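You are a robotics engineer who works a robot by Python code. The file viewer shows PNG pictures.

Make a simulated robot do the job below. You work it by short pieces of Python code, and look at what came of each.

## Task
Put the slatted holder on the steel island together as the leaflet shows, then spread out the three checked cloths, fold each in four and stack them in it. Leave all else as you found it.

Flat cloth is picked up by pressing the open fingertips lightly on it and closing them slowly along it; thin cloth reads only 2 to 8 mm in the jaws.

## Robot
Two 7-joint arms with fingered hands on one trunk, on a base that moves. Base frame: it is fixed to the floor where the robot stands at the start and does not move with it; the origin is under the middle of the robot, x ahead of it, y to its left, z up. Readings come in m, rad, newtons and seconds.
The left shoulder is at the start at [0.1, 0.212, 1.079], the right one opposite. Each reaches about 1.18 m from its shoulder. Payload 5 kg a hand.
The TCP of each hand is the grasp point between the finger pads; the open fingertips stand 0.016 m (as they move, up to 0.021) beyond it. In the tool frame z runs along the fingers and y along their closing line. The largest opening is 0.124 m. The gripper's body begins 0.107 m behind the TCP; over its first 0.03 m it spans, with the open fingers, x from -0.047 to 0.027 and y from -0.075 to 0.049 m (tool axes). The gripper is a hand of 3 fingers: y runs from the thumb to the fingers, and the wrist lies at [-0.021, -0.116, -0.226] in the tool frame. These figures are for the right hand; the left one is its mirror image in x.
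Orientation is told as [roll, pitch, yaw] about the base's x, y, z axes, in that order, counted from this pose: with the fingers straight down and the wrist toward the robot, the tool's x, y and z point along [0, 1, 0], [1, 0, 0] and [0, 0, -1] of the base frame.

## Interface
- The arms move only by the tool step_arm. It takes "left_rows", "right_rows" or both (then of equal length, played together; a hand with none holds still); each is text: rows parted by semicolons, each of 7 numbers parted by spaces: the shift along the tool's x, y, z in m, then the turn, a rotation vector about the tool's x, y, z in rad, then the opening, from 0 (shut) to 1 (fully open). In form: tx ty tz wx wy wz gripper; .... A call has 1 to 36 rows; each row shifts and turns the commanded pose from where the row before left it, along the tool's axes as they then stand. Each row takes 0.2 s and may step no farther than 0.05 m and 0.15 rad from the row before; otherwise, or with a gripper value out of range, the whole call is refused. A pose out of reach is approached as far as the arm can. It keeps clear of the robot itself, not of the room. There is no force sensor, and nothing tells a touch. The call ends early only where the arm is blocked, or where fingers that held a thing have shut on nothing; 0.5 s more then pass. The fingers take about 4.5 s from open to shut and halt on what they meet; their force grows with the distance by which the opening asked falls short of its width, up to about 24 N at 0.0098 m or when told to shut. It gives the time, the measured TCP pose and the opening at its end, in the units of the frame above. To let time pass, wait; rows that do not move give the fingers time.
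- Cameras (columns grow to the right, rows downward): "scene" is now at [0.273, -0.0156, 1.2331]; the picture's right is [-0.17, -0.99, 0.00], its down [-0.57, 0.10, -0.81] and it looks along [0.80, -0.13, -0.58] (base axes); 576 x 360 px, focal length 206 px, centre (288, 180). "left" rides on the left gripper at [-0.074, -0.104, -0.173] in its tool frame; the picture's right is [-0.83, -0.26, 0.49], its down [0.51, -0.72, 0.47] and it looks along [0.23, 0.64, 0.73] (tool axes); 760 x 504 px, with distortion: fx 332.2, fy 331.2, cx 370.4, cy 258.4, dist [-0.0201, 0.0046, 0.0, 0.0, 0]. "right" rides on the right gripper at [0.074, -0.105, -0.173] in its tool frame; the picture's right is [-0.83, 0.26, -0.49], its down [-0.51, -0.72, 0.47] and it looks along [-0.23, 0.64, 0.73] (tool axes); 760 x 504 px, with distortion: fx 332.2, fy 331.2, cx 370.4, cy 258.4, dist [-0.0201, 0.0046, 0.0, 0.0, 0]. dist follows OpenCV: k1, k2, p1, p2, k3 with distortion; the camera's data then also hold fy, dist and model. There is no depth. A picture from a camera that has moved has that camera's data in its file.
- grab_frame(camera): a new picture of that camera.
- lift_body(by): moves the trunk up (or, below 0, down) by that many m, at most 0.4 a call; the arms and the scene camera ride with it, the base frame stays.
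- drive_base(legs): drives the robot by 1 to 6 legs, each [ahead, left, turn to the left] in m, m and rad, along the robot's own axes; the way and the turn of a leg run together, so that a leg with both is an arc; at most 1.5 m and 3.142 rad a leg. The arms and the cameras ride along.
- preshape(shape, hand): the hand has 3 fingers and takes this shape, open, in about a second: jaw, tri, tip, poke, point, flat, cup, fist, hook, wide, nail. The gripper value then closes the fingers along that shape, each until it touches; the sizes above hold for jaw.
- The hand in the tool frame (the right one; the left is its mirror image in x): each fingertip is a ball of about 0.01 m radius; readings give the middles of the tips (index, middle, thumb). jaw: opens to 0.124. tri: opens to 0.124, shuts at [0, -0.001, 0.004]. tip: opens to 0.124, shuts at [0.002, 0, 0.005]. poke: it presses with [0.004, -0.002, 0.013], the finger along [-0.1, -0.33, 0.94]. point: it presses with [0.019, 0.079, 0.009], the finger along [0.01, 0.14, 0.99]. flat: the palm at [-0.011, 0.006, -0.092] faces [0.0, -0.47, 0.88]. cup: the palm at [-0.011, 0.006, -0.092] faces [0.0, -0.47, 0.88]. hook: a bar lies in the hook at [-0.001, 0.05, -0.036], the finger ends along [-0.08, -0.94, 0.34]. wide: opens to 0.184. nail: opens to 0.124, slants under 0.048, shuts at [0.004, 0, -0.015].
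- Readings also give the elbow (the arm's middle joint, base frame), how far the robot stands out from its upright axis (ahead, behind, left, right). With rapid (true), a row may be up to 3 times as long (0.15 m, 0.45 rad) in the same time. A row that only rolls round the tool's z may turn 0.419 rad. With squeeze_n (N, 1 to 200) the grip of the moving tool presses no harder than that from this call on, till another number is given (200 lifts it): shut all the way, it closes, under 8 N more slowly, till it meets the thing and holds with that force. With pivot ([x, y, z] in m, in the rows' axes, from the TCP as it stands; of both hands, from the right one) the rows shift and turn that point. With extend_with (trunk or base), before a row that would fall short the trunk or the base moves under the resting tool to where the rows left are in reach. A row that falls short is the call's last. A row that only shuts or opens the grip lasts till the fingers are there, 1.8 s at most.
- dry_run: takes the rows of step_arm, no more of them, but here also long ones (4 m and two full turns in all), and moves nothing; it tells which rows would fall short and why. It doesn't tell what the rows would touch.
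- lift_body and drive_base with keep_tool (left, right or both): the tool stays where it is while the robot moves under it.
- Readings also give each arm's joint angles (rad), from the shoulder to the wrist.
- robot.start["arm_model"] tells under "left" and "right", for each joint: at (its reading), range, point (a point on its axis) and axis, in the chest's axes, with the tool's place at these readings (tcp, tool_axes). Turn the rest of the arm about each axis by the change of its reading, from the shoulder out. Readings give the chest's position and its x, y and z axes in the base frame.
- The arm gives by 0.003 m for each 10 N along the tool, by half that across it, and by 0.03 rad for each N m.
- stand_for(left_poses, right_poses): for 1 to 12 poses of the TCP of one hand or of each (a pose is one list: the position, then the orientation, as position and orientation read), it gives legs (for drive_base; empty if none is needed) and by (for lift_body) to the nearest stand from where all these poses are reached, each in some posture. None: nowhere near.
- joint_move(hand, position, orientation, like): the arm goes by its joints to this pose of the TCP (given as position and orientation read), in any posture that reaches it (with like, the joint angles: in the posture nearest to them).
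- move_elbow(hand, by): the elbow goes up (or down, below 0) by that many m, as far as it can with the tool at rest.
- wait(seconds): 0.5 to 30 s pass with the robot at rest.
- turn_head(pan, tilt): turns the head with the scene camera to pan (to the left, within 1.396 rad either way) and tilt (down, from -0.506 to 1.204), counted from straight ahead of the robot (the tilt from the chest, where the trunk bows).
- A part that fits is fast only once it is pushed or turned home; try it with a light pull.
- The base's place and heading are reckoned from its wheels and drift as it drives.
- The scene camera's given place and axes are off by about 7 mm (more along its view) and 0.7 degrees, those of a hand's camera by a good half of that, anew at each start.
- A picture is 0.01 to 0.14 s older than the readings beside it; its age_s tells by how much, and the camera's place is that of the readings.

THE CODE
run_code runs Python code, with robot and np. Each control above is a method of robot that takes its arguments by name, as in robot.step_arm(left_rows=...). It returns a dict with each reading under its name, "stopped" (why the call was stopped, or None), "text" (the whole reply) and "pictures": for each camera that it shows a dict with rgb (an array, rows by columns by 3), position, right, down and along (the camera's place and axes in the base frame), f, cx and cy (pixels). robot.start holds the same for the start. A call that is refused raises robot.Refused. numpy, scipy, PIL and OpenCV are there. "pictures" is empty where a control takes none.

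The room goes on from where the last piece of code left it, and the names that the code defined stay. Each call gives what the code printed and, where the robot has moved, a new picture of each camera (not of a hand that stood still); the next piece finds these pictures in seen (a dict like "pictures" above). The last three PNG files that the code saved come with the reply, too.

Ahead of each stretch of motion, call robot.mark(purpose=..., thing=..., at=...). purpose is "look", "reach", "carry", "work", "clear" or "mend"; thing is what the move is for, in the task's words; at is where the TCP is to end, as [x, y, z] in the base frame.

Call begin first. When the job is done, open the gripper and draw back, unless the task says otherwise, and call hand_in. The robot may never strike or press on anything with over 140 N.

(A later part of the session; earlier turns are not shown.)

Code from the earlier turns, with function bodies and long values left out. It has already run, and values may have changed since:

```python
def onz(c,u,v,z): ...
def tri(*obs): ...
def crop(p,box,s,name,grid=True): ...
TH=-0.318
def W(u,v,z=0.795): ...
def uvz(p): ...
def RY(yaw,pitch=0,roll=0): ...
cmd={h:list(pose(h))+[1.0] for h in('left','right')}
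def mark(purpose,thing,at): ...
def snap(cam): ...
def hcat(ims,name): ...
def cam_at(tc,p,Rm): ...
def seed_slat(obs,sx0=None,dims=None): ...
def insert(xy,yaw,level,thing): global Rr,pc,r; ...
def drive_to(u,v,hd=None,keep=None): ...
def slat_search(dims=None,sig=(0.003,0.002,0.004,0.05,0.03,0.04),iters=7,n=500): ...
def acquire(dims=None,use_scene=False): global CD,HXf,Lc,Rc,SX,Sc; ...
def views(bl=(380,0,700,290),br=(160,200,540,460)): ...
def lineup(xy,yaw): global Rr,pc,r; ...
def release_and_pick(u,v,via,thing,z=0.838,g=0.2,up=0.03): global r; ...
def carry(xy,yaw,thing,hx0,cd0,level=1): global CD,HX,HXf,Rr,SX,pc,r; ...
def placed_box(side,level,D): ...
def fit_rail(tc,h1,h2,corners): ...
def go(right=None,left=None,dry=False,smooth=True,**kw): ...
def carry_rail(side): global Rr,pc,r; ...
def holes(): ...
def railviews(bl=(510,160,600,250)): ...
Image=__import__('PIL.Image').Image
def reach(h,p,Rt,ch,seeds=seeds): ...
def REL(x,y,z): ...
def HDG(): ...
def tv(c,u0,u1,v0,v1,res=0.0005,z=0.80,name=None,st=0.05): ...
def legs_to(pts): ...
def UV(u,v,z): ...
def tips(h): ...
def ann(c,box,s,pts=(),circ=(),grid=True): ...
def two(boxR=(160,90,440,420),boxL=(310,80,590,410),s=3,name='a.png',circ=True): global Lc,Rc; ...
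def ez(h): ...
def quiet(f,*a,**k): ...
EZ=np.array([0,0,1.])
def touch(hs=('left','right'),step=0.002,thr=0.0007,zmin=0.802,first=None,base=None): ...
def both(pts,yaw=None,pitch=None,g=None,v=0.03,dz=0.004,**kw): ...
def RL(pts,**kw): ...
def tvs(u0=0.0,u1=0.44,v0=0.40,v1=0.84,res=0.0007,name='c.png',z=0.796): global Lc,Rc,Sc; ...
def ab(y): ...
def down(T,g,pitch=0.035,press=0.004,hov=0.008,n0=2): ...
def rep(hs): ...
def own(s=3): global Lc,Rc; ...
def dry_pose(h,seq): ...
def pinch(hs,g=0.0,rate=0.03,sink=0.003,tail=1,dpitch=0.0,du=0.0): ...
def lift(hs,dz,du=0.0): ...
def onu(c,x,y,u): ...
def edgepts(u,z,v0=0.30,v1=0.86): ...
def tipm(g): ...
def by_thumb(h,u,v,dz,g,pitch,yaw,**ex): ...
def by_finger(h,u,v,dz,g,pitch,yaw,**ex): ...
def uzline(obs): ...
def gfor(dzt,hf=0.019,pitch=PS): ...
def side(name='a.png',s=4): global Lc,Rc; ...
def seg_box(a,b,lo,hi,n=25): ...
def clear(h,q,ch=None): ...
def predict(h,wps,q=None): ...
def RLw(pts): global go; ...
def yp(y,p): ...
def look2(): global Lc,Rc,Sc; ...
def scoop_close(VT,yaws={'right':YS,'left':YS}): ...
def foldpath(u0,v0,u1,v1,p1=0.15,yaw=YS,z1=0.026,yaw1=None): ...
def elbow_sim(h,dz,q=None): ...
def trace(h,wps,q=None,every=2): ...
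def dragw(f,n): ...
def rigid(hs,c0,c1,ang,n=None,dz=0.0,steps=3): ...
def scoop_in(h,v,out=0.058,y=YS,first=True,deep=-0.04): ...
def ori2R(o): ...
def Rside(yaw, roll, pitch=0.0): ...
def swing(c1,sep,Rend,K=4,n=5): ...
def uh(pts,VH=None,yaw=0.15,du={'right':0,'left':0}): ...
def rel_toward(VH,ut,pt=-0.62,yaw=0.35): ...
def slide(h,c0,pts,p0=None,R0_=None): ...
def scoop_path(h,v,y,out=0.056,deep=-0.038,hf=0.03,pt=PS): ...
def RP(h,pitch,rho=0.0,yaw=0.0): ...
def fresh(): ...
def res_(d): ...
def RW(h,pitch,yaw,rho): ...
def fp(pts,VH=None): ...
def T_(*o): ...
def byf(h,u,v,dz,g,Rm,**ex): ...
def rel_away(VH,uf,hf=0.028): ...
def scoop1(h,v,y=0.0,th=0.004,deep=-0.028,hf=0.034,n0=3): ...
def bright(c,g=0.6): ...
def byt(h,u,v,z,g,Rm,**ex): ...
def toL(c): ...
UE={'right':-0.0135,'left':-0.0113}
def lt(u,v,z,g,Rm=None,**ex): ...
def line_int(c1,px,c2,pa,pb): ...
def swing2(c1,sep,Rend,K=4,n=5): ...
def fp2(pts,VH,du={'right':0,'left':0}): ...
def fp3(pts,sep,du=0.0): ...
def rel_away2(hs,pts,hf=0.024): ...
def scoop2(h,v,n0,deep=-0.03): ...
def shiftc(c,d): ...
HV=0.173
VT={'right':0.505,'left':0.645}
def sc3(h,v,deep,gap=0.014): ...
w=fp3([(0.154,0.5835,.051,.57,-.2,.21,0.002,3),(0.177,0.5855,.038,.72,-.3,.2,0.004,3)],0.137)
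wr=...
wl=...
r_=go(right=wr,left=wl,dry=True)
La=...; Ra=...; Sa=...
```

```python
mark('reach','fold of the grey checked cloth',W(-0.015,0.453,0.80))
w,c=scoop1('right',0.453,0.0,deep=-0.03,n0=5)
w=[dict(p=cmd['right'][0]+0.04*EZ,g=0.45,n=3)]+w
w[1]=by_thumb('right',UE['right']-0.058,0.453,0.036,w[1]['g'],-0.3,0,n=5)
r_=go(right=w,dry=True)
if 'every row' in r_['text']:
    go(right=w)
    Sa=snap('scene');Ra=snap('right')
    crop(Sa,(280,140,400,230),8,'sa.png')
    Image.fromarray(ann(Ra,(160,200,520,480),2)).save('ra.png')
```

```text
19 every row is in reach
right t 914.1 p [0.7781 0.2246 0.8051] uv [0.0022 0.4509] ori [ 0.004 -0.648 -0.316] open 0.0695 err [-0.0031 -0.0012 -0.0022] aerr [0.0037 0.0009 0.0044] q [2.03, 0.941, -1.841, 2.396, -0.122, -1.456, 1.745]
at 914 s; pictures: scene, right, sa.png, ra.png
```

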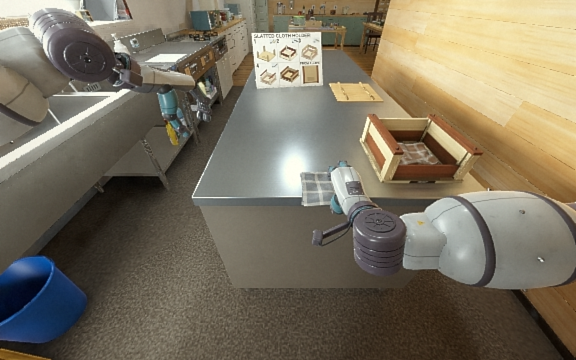

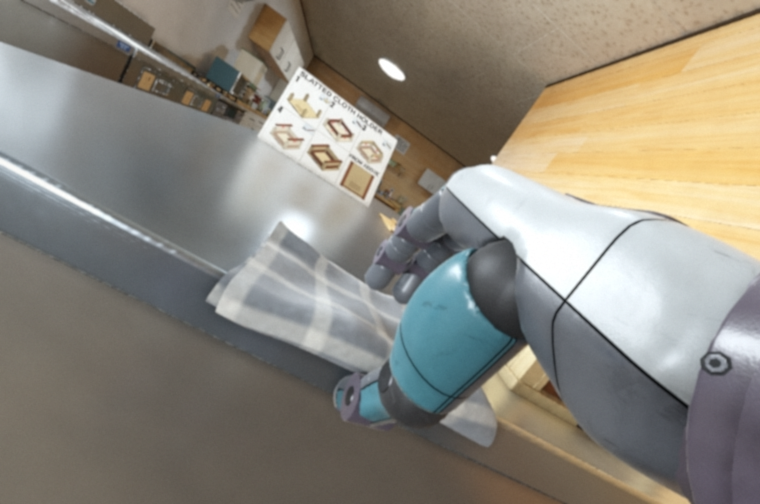

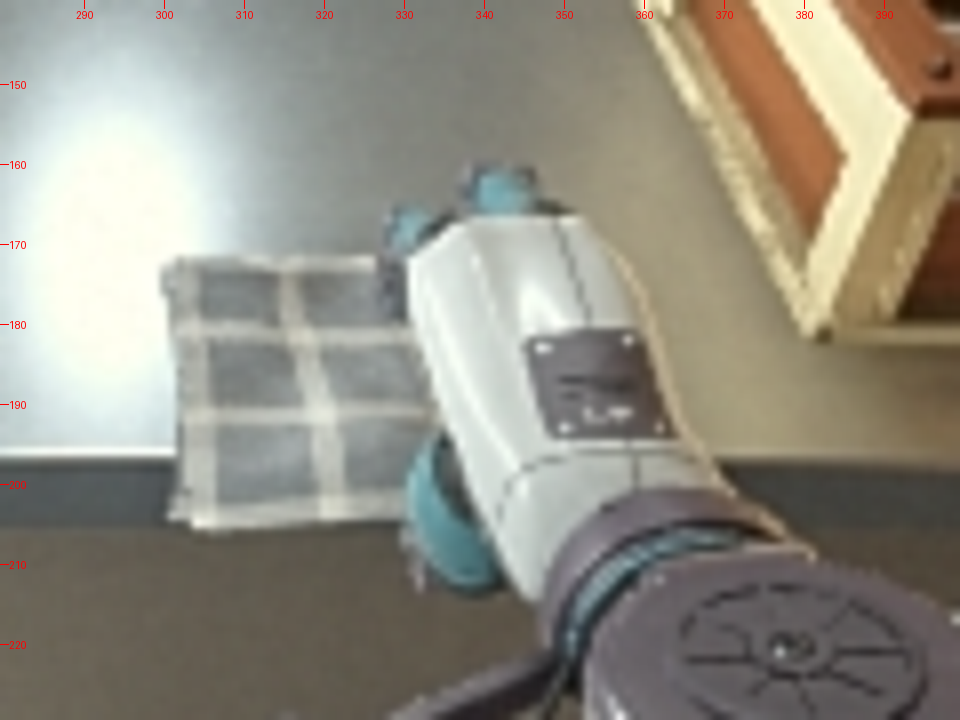

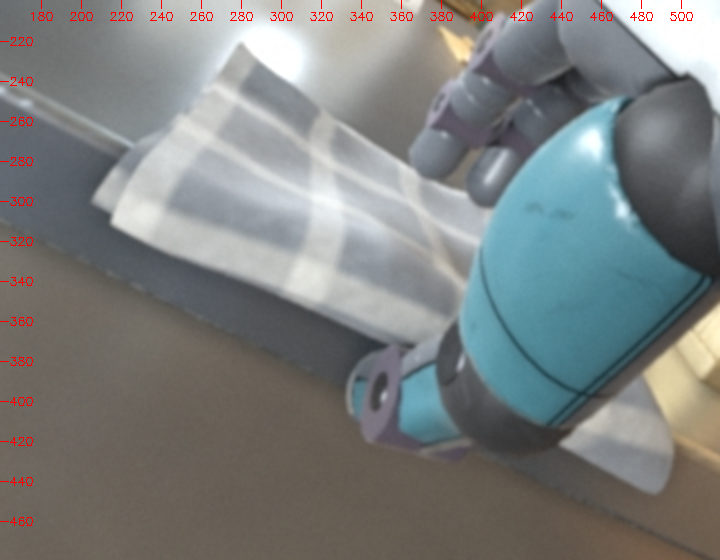

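```python
go(right=c,smooth=False)
mark('carry','grey checked cloth into the holder',W(0.149,HV,0.87))
go(right=[dict(p=W(-0.012,0.452,0.85),R=RY(TH,-0.58),n=4),dict(p=W(0.02,0.45,0.95),R=RY(TH,-0.5),n=6),dict(p=W(0.07,0.42,1.03),R=RY(TH,-0.5),n=5)])
Sa=snap('scene');Ra=snap('right');La=snap('left')
crop(Sa,(280,60,420,200),6,'sa.png')
Image.fromarray(ann(Ra,(160,200,520,480),2)).save('ra.png')
```

```text
right t 917.8 p [0.754  0.2319 0.809 ] uv [-0.0229  0.4503] ori [ 0.005 -0.604 -0.316] open 0.0099 err [-0.004  -0.0015 -0.002 ] aerr [ 0.0027 -0.0051  0.0048] q [2.037, 0.956, -1.834, 2.452, -0.066, -1.489, 1.731]
right t 921.3 p [0.8294 0.1725 1.0275] uv [0.0672 0.4175] ori [ 0.004 -0.499 -0.314] open 0.0075 err [-0.0034 -0.0016 -0.0025] aerr [ 0.0036 -0.0001  0.0059] q [2.398, 0.998, -1.567, 2.264, 0.644, -1.321, 1.388]
at 922 s; pictures: scene, right, sa.png, ra.png
```

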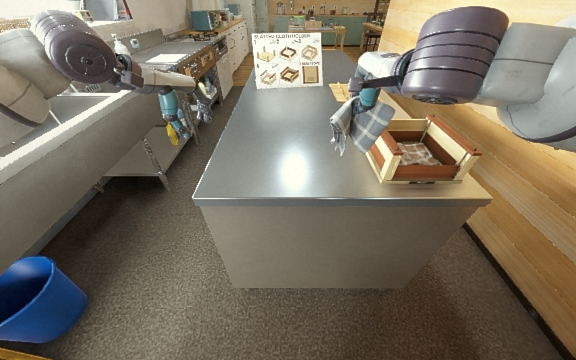

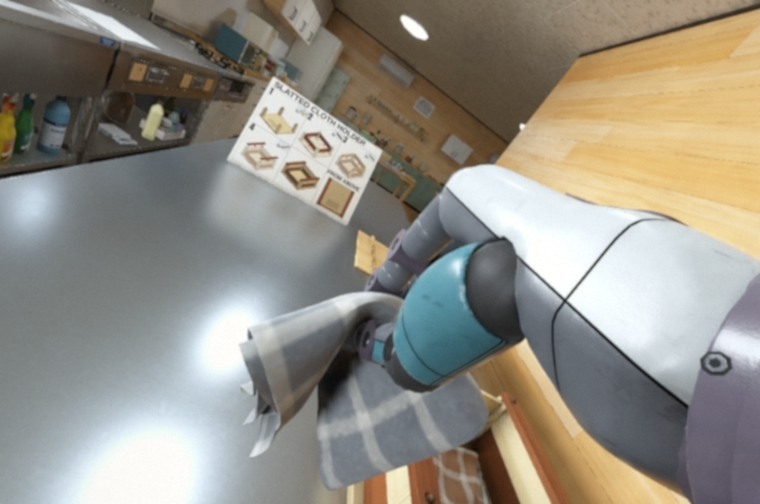

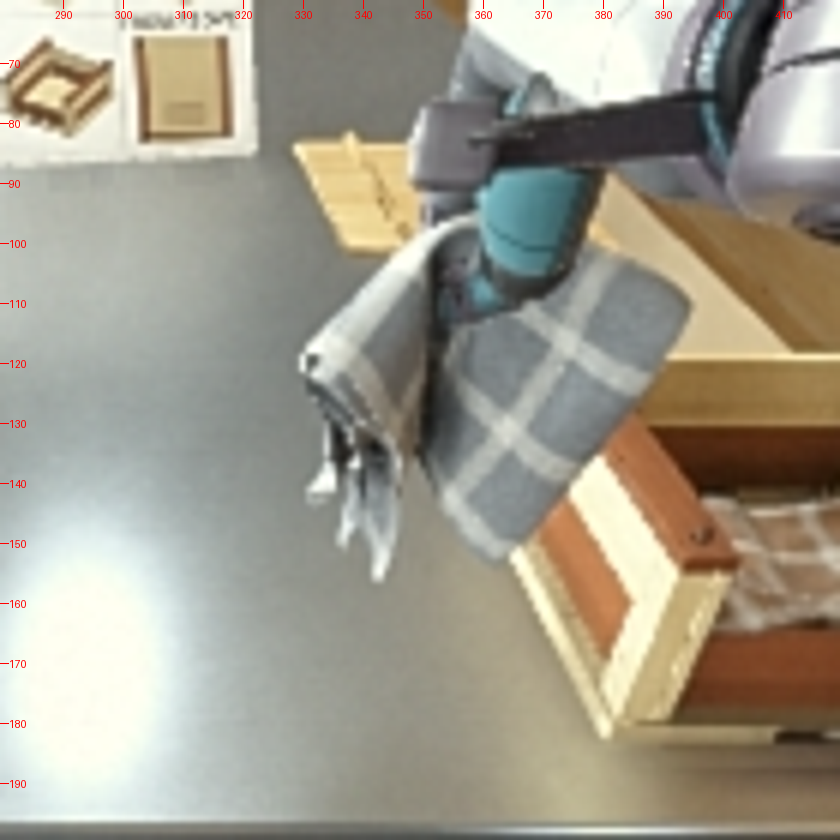

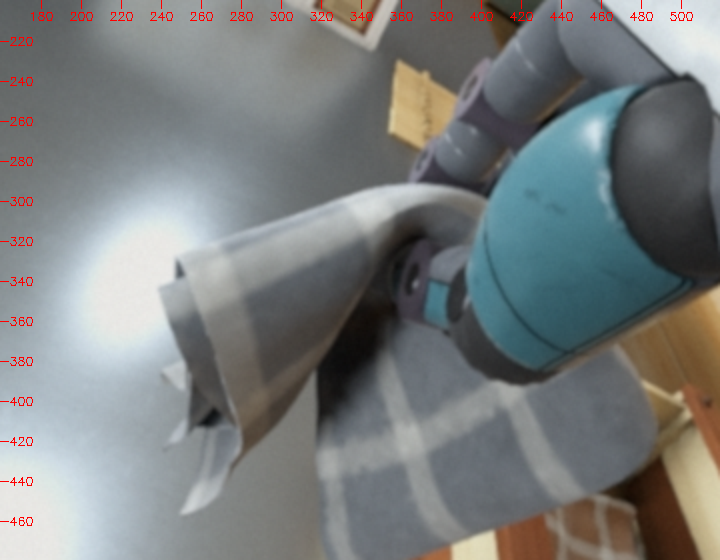

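```python
w=[dict(p=W(0.17,0.33,1.07),n=5),dict(p=W(0.29,0.215,1.075),n=6),dict(p=W(0.35,0.176,1.04),n=4),dict(p=W(0.352,0.174,0.96),n=5)]
r_=go(right=w,dry=True)
if 'every row' in r_['text']:
    go(right=w)
    Sa=snap('scene');Ra=snap('right');La=snap('left')
    crop(Sa,(340,60,480,180),6,'sa.png')
    Image.fromarray(ann(Ra,(160,200,540,500),2)).save('ra.png')
    crop(La,(440,0,680,110),4,'la.png')
```

```text
20 every row is in reach
right t 927.4 p [ 1.0208 -0.1486  0.9564] uv [0.3494 0.1723] ori [ 0.005 -0.501 -0.323] open 0.0075 err [-0.003  -0.0008 -0.0036] aerr [ 0.0038 -0.0023 -0.0026] q [2.267, 0.941, -1.621, 1.361, 0.873, -0.593, 0.831]
at 928 s; pictures: scene, right, sa.png, ra.png, la.png
```

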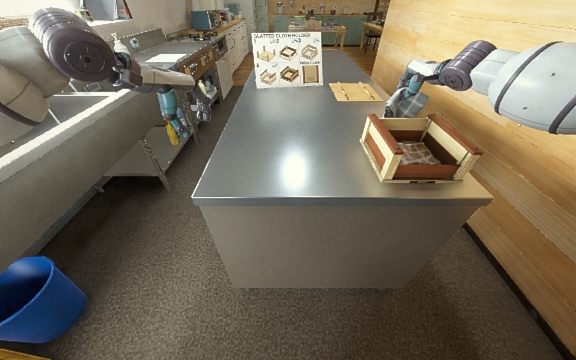

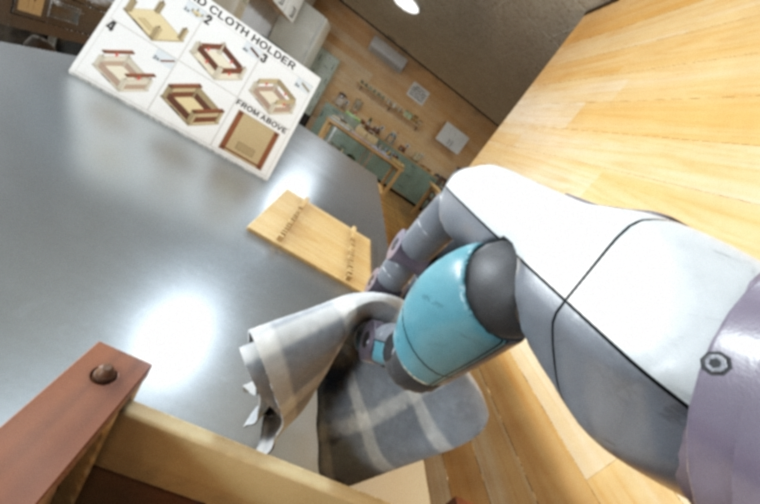

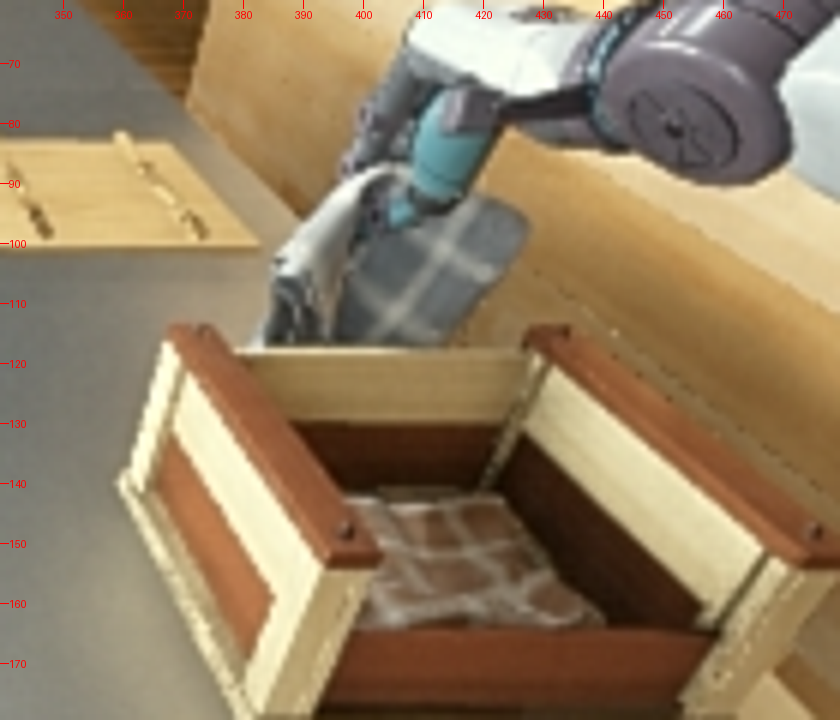

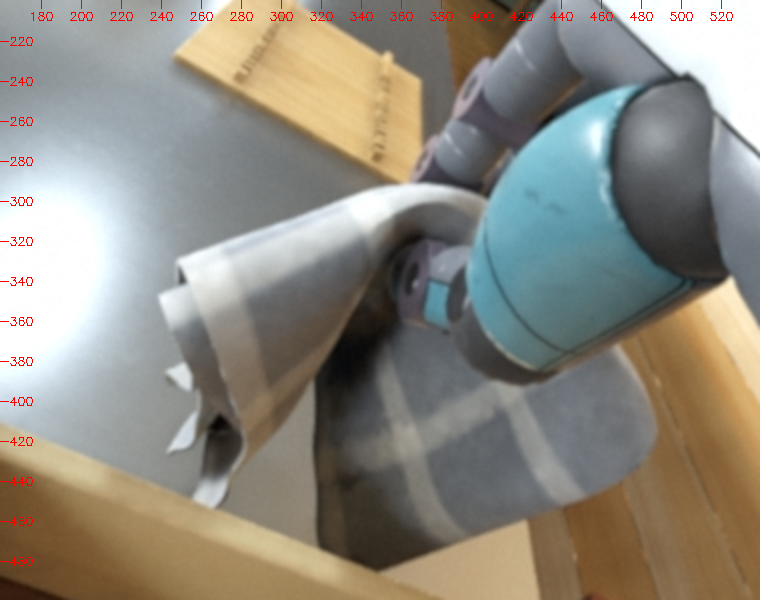

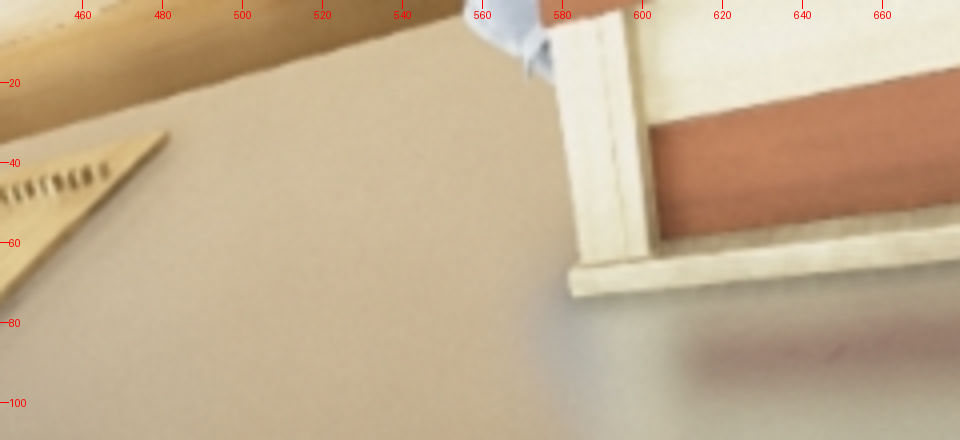

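```python
for nm,a,b in [('L fold end',(248,331),(385,103)),('R fold end',(486,410),(427,96)),('R cross',(358,416),(407,110)),('R cross1',(412,397),(413.5,101.5))]:
    P,e=tri((Ra,*a),(Sa,*b)); print(nm,uvz(P),e)
print(uvz(onz(Ra,250,450,0.893)),uvz(onz(Ra,135,402,0.893)))
```

```text
L fold end [0.3031 0.2401 0.9495] [0.0, 0.0]
R fold end [0.3101 0.1014 0.969 ] [0.0033, 0.0033]
R cross [0.3076 0.1573 0.9235] [0.0057, 0.0057]
R cross1 [0.3106 0.1413 0.9516] [0.0033, 0.0033]
[0.2896 0.2081 0.893 ] [0.2902 0.268  0.893 ]
at 928 s; pictures: none, as the robot has not moved
```

```python
go(right=[dict(p=W(0.343,0.174,0.938),n=2),dict(p=W(0.318,0.174,0.925),n=3),dict(p=W(0.272,0.174,0.921),n=5)])
Sa=snap('scene');Ra=snap('right')
crop(Sa,(340,60,480,180),6,'sa.png')
Image.fromarray(ann(Ra,(160,200,540,500),2)).save('ra.png')
```

```text
right t 930.2 p [ 0.9447 -0.1235  0.9179] uv [0.2693 0.1723] ori [ 0.005 -0.501 -0.323] open 0.0075 err [-0.0031 -0.0007 -0.0031] aerr [ 0.0038 -0.0023 -0.0026] q [2.182, 1.098, -1.578, 1.628, 0.686, -0.649, 1.004]
at 931 s; pictures: scene, right, sa.png, ra.png
```

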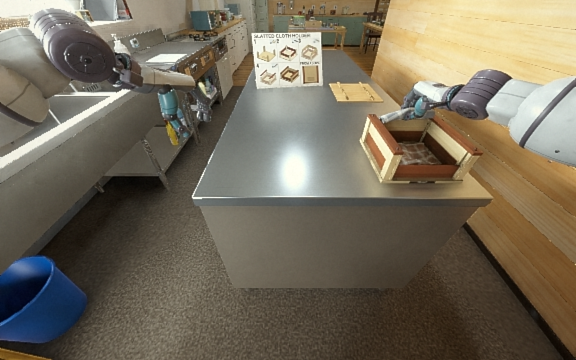

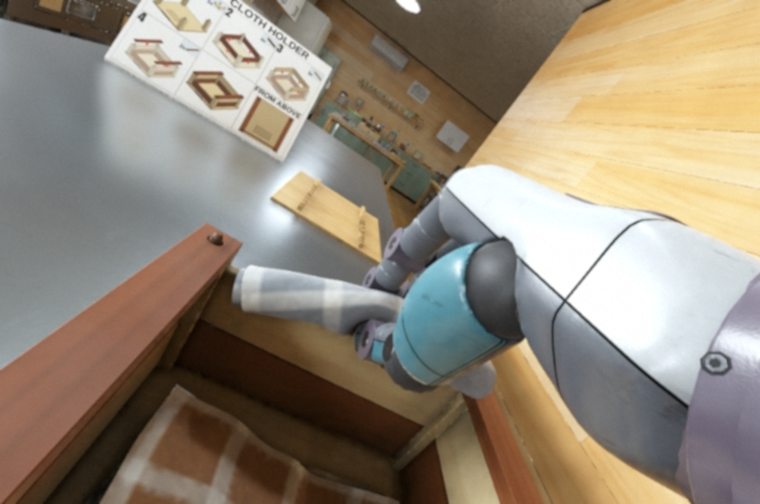

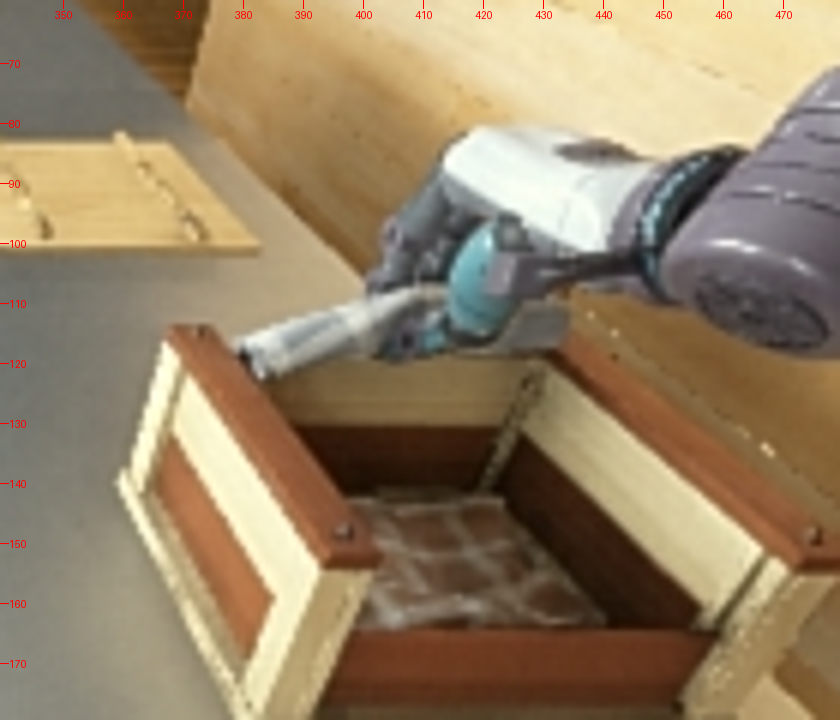

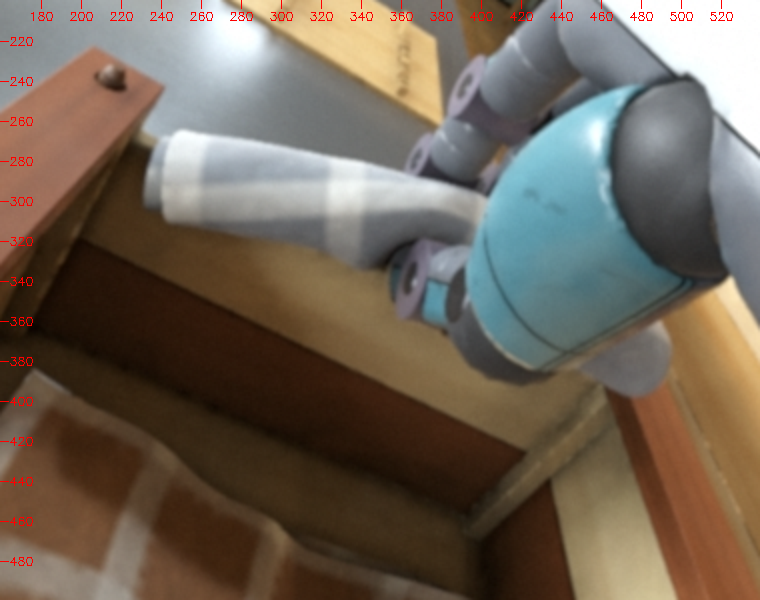

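```python
go(right=[dict(p=W(0.238,0.175,0.917),n=4),dict(p=W(0.212,0.175,0.906),R=RY(TH,-0.5),n=3)])
Sa=snap('scene');Ra=snap('right')
crop(Sa,(340,60,480,180),6,'sa.png')
Image.fromarray(ann(Ra,(160,200,540,500),2)).save('ra.png')
```

```text
right t 933.0 p [ 0.8877 -0.1042  0.903 ] uv [0.2091 0.1729] ori [ 0.005 -0.499 -0.323] open 0.0075 err [-0.0034 -0.0011 -0.003 ] aerr [ 0.0045 -0.0004 -0.0026] q [2.164, 1.208, -1.585, 1.805, 0.602, -0.689, 1.094]
at 934 s; pictures: scene, right, sa.png, ra.png
```

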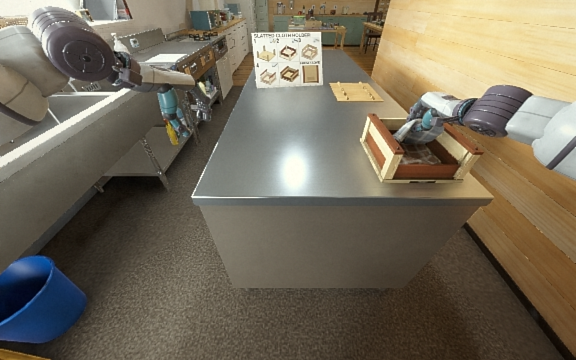

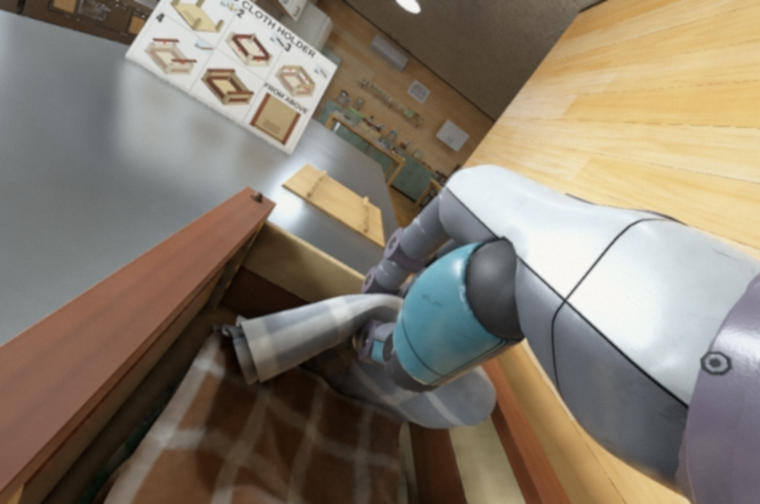

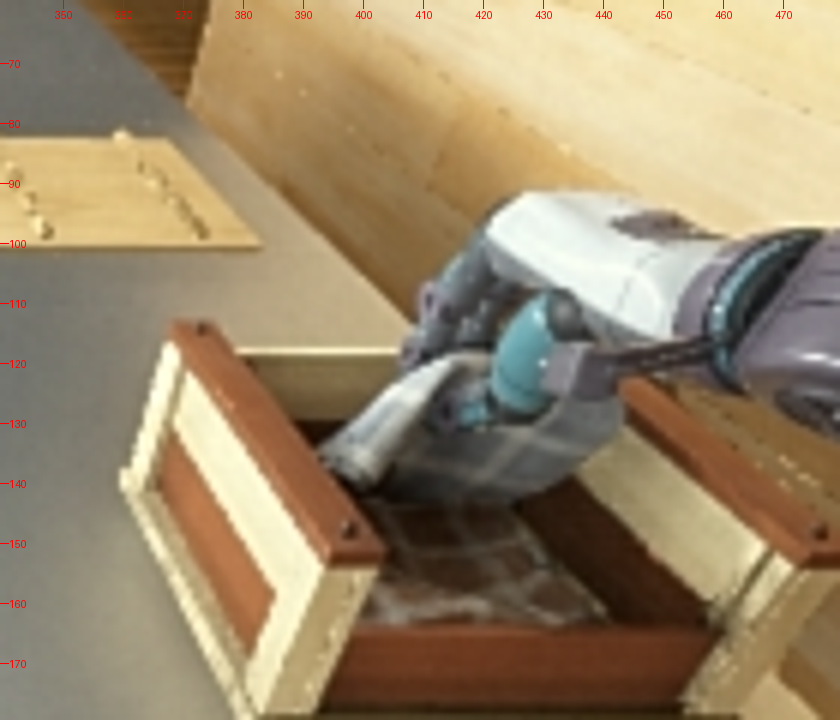

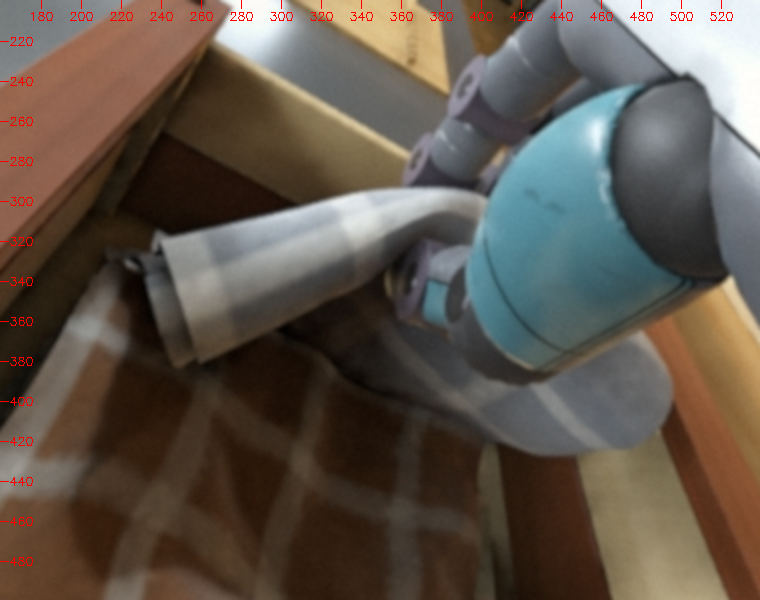

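```python
go(right=[dict(p=W(0.182,0.175,0.886),R=RY(TH,-0.46),n=4),dict(p=W(0.152,0.175,0.87),R=RY(TH,-0.38),n=5)])
Sa=snap('scene');Ra=snap('right')
crop(Sa,(350,85,500,195),6,'sa.png')
Image.fromarray(ann(Ra,(160,200,540,500),2)).save('ra.png')
```

```text
right t 936.1 p [ 0.8303 -0.0849  0.8662] uv [0.1486 0.1732] ori [ 0.003 -0.379 -0.314] open 0.0075 err [-0.0038 -0.0006 -0.0038] aerr [0.003  0.0001 0.0051] q [2.145, 1.283, -1.592, 1.913, 0.705, -0.757, 1.028]
at 936 s; pictures: scene, right, sa.png, ra.png
```

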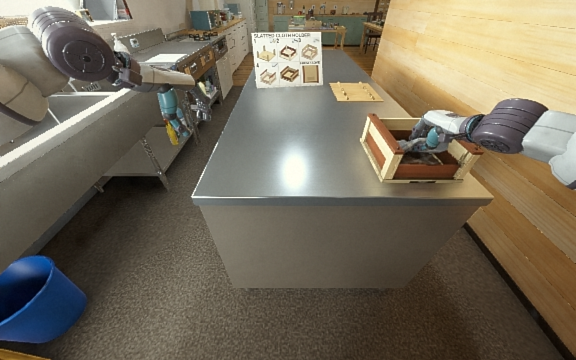

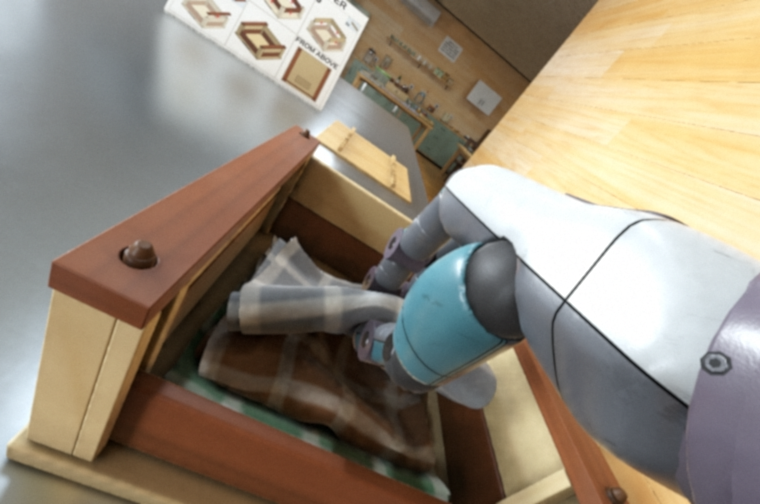

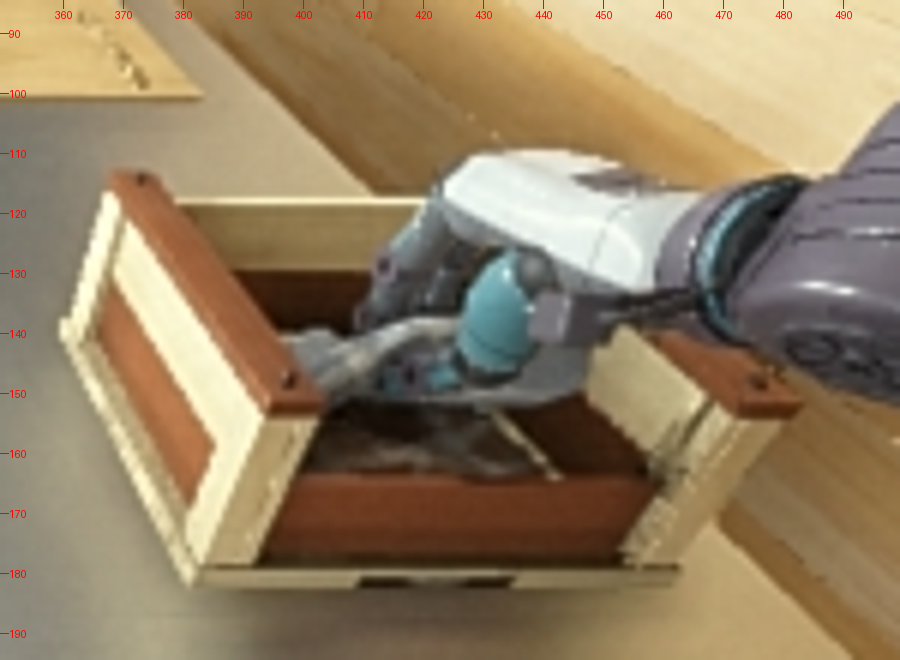

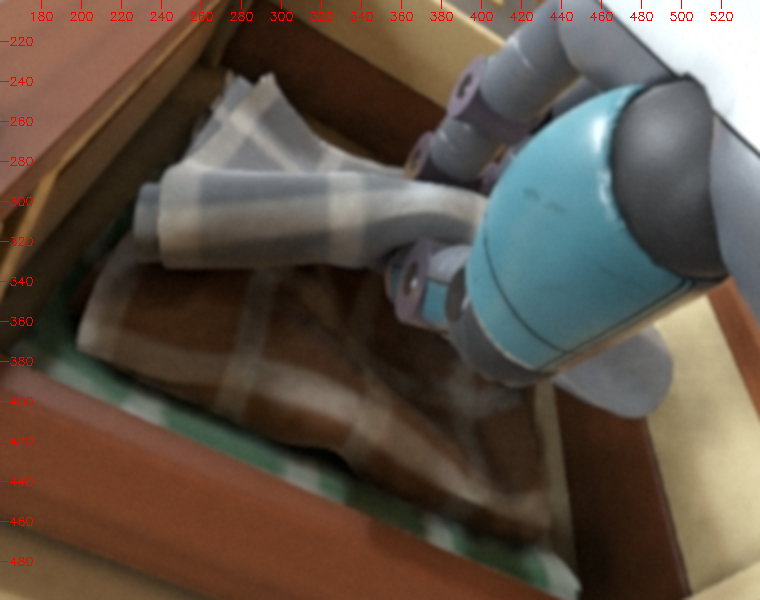

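```python
for px in [(295,237),(275,237)]: print(uvz(onz(Ra,*px,0.835)),uvz(onz(Ra,*px,0.845)))
print('brown near-left',uvz(onz(Ra,200,370,0.83)))
print(tri((Ra,495,390),(Sa,446,147)),uvz(tri((Ra,495,390),(Sa,446,147))[0]))
```

```text
[0.2484 0.2442 0.835 ] [0.2316 0.2443 0.845 ]
[0.2318 0.2583 0.835 ] [0.216  0.2574 0.845 ]
brown near-left [0.0973 0.2508 0.83  ]
(array([ 0.8054, -0.1924,  0.8604]), [0.0014, 0.0014]) [0.1586 0.0633 0.8604]
at 936 s; pictures: none, as the robot has not moved
```

```python
mark('clear','grey checked cloth',W(0.13,HV,0.97))
w=[dict(p=W(0.144,0.179,0.866),R=RY(TH,-0.36),n=2),dict(p=W(0.142,0.179,0.866),g=0.16,n=1),dict(n=2),byt('right',0.111,0.178,0.857,0.3,RY(TH,-0.35),n=3),byt('right',0.094,0.178,0.866,0.42,RY(TH,-0.3),n=3),dict(n=1)]
go(right=w,smooth=False)
Sa=snap('scene');Ra=snap('right')
crop(Sa,(350,85,500,195),6,'sa.png')
Image.fromarray(ann(Ra,(160,200,540,500),2)).save('ra.png')
```

```text
right t 939.2 p [ 0.8083 -0.0747  0.8758] uv [0.1245 0.1761] ori [ 0.004 -0.298 -0.316] open 0.05 err [-0.0038 -0.0008 -0.0038] aerr [0.0043 0.0007 0.0032] q [2.194, 1.299, -1.606, 1.944, 0.836, -0.833, 0.948]
at 939 s; pictures: scene, right, sa.png, ra.png
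```

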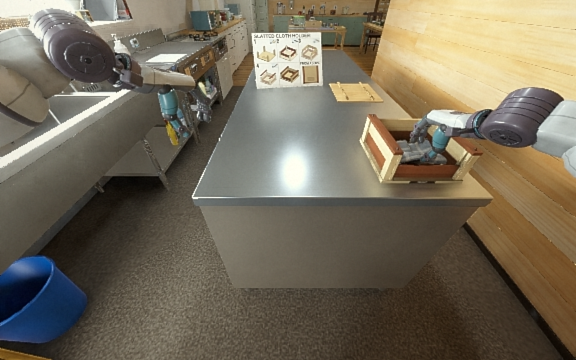

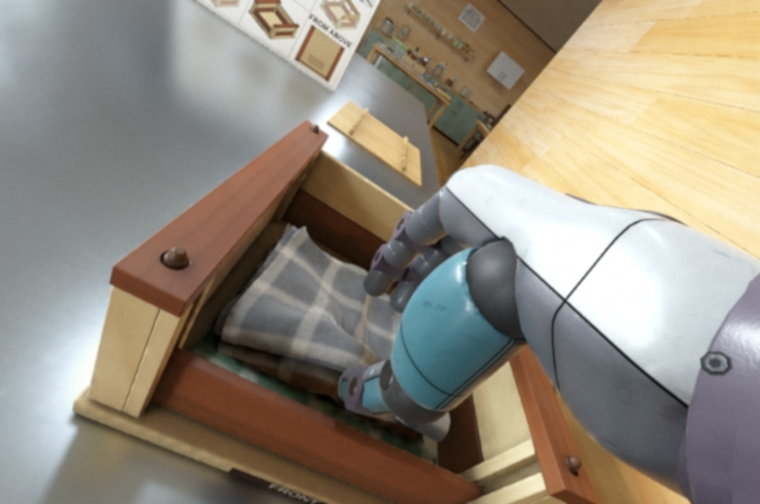

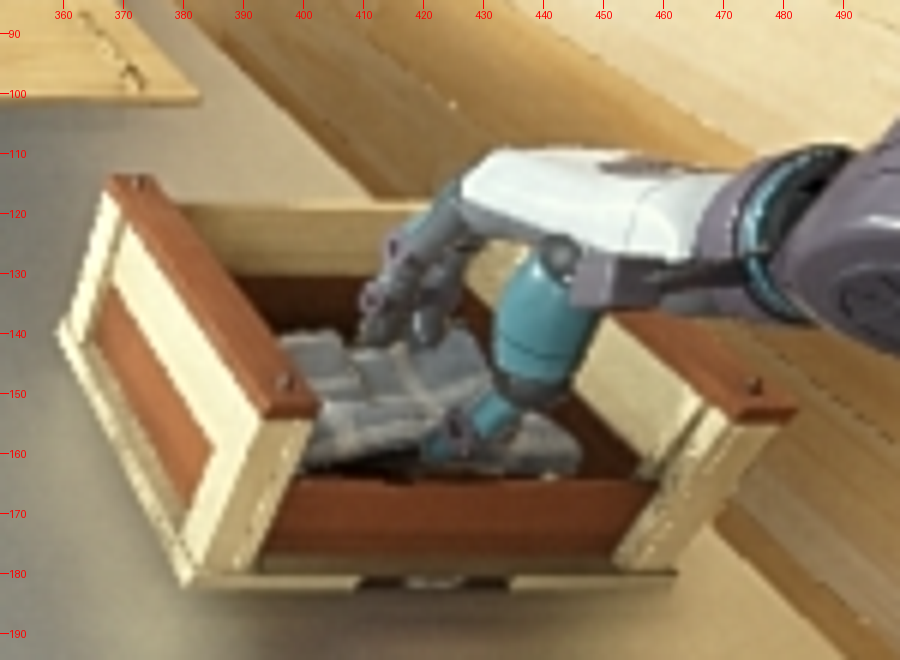

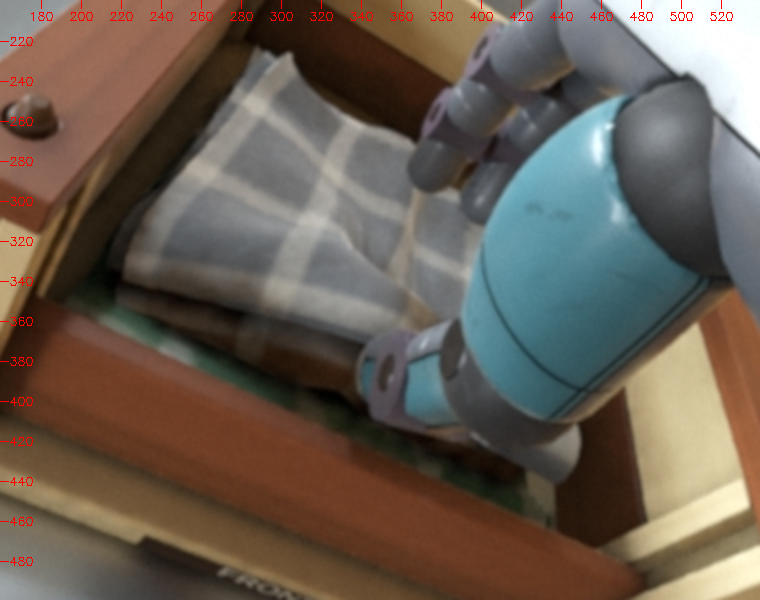

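```python
go(right=[byt('right',0.083,0.178,0.876,0.42,RY(TH,-0.28),n=2),byt('right',0.082,0.178,0.905,0.42,RY(TH,-0.22),n=3),byt('right',0.10,0.176,0.965,0.42,RY(TH+0.15,-0.1),n=4)])
Sa=snap('scene');Ra=snap('right')
crop(Sa,(350,85,500,195),6,'sa.png')
Image.fromarray(ann(Ra,(140,240,540,504),2)).save('ra.png')
tv(Ra,0.04,0.32,0.03,0.32,0.0005,z=0.842,name='rb.png'); Rc1=Ra
```

```text
right t 941.4 p [ 0.8171 -0.0738  0.968 ] uv [0.1326 0.1797] ori [ 0.005 -0.098 -0.166] open 0.0503 err [-0.0033 -0.0007 -0.0036] aerr [0.0052 0.0011 0.0025] q [2.34, 1.206, -1.532, 1.765, 1.333, -1.044, 0.478]
at 941 s; pictures: scene, right, sa.png, ra.png, rb.png
```

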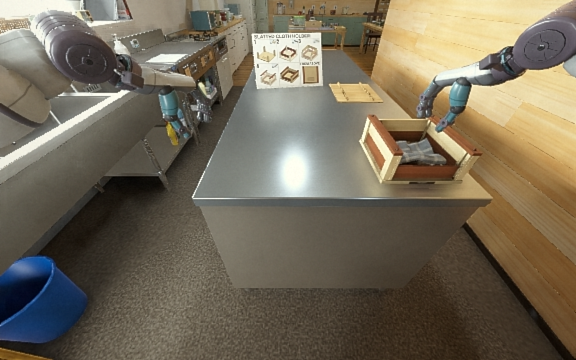

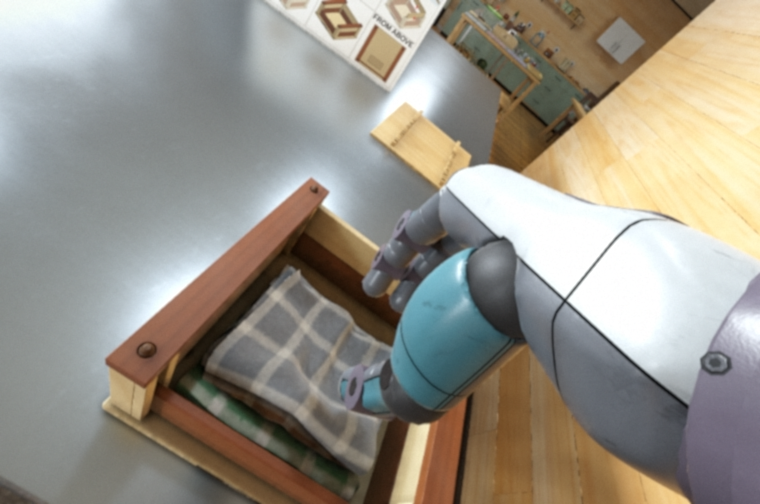

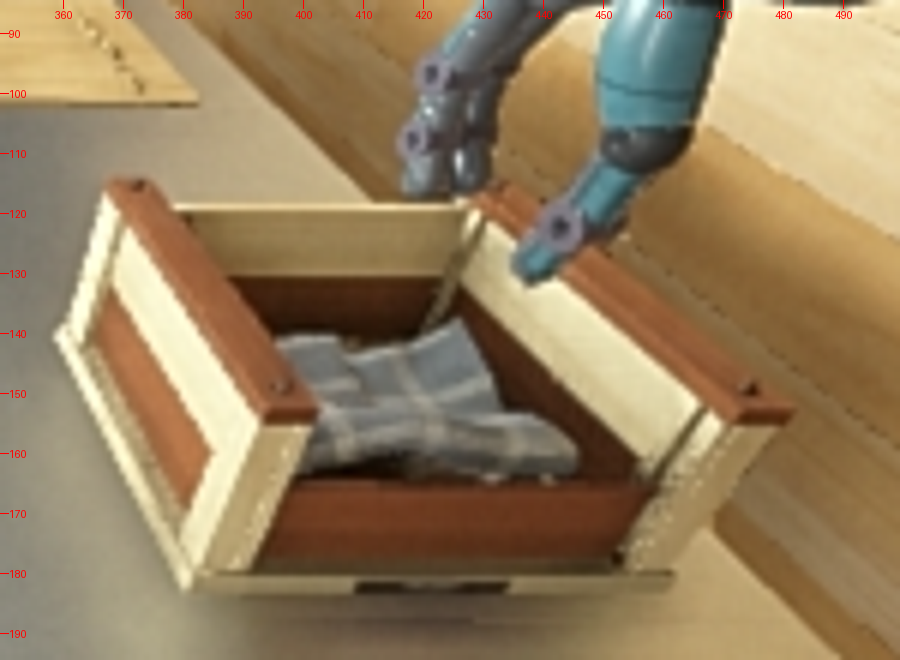

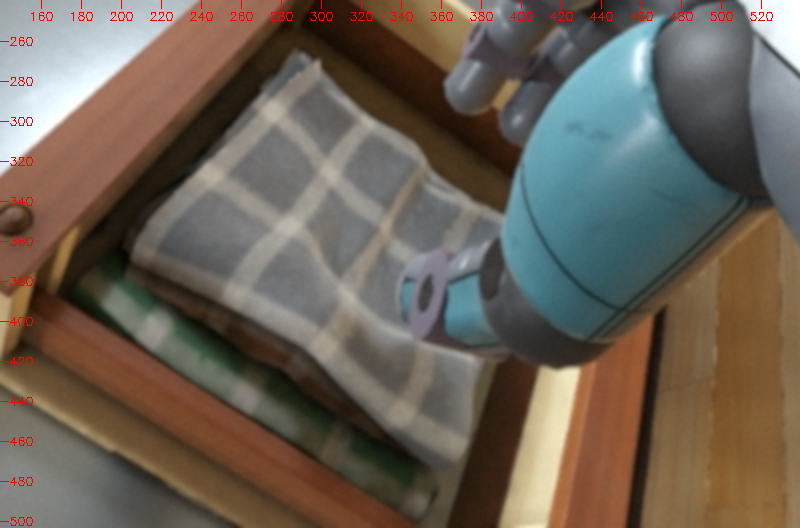

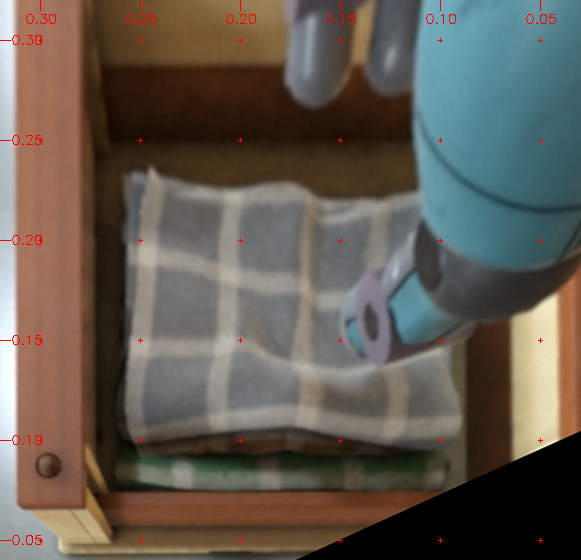

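```python
mark('work','smooth the grey checked cloth in the holder',W(0.192,0.166,0.845))
Rs=RY(TH+1.52,0)
w=[dict(p=W(0.168,0.17,0.94),R=RY(TH+1.1,0),g=0.42,n=6),dict(p=W(0.188,0.167,0.895),R=Rs,n=4),dict(p=W(0.194,0.166,0.862),n=3),dict(p=W(0.194,0.166,0.845),n=3),dict(n=1),dict(g=0.62,n=5),dict(n=1),dict(p=W(0.19,0.167,0.885),n=3),dict(p=W(0.16,0.17,0.897),g=0.5,n=2)]
r_=go(right=w,dry=True)
if 'every row' in r_['text']:
    go(right=w,smooth=False)
    Sa=snap('scene');Ra=snap('right')
    crop(Sa,(350,85,500,195),6,'sa.png')
    tv(Ra,0.04,0.32,0.03,0.32,0.0005,z=0.842,name='rb.png')
```

```text
30 every row is in reach
right t 948.6 p [ 0.8359 -0.0922  0.894 ] uv [0.1562 0.1681] ori [-0.003 -0.002  1.204] open 0.0642 err [-0.0042 -0.0006 -0.003 ] aerr [ 0.0008 -0.0035  0.002 ] q [2.182, 0.913, -1.424, 1.089, 2.128, -1.517, -1.333]
at 949 s; pictures: scene, right, sa.png, rb.png
```

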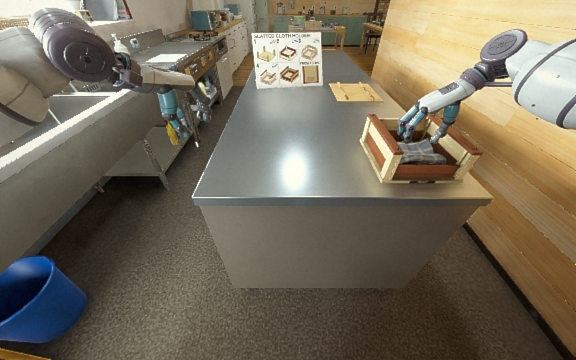

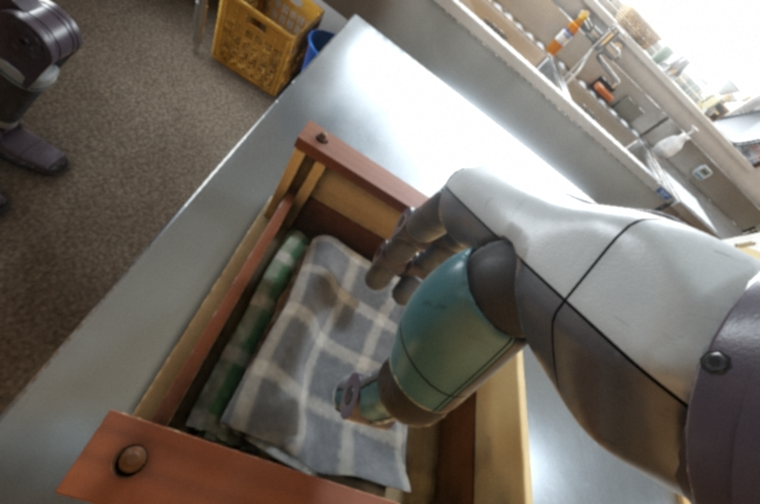

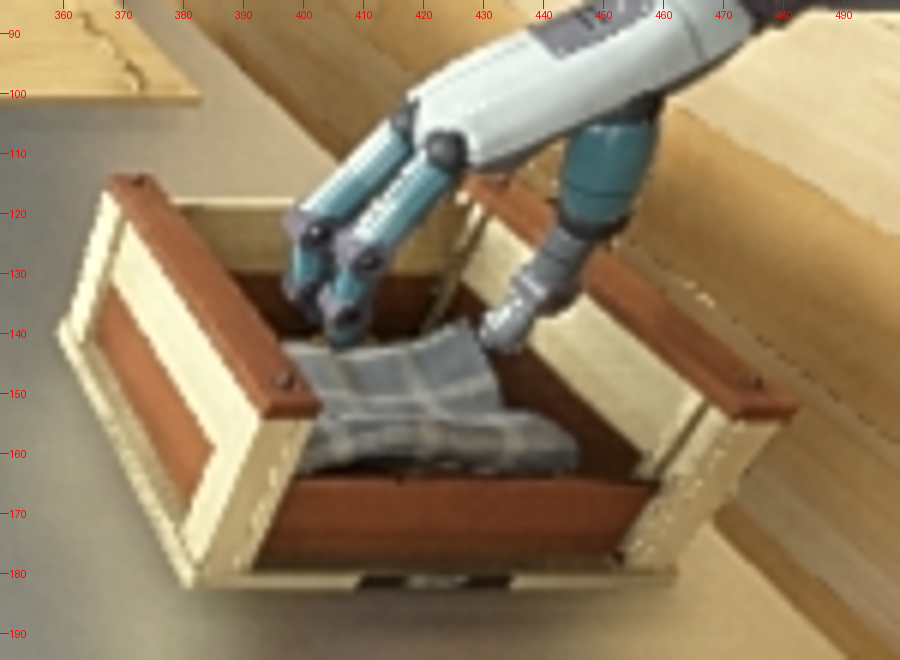

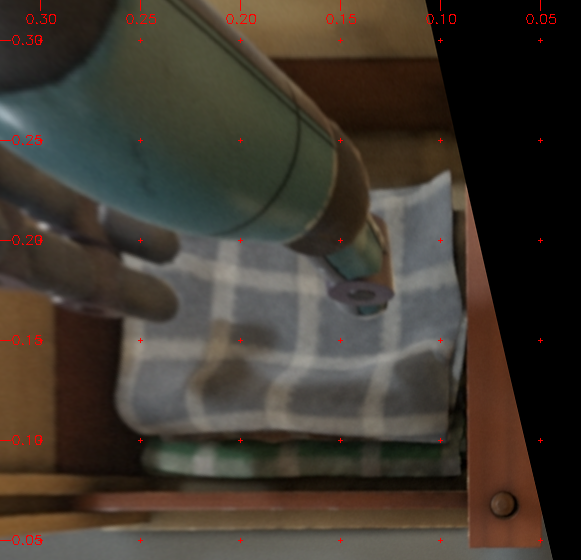

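```python
w=[dict(p=W(0.128,0.172,0.89),g=0.48,n=2),dict(p=W(0.126,0.172,0.862),n=3),dict(p=W(0.123,0.172,0.8455),g=0.52,n=3),dict(g=0.62,n=3),dict(n=1),dict(p=W(0.125,0.172,0.895),n=4)]
go(right=w,smooth=False)
mark('clear','grey checked cloth and holder',W(0.16,0.19,1.01))
go(right=[dict(p=W(0.13,0.172,0.945),R=RY(TH+1.3,0),g=0.62,n=3),dict(p=W(0.17,0.175,1.01),R=RY(TH+0.25,-0.1),g=0.7,n=8)])
Sa=snap('scene');Ra=snap('right')
crop(Sa,(350,85,500,195),6,'sa.png')
Image.fromarray(ann(Ra,(0,200,480,504),2)).save('ra.png')
tv(Ra,0.02,0.34,0.0,0.34,0.0005,z=0.842,name='rb.png'); Rc2=Ra
```

```text
right t 952.7 p [ 0.8039 -0.0797  0.8918] uv [0.1219 0.1699] ori [0.002 0.    1.204] open 0.0765 err [-0.0036 -0.001  -0.0032] aerr [0.0007 0.0019 0.002 ] q [2.169, 0.993, -1.422, 1.23, 2.133, -1.487, -1.279]
right t 955.4 p [ 0.848  -0.0904  1.0078] uv [0.1671 0.1736] ori [ 0.002 -0.1   -0.068] open 0.0882 err [-0.0032 -0.0005 -0.0022] aerr [ 0.002  -0.0001  0.0002] q [2.419, 1.136, -1.555, 1.609, 1.487, -1.049, 0.269]
at 955 s; pictures: scene, right, sa.png, ra.png, rb.png
```

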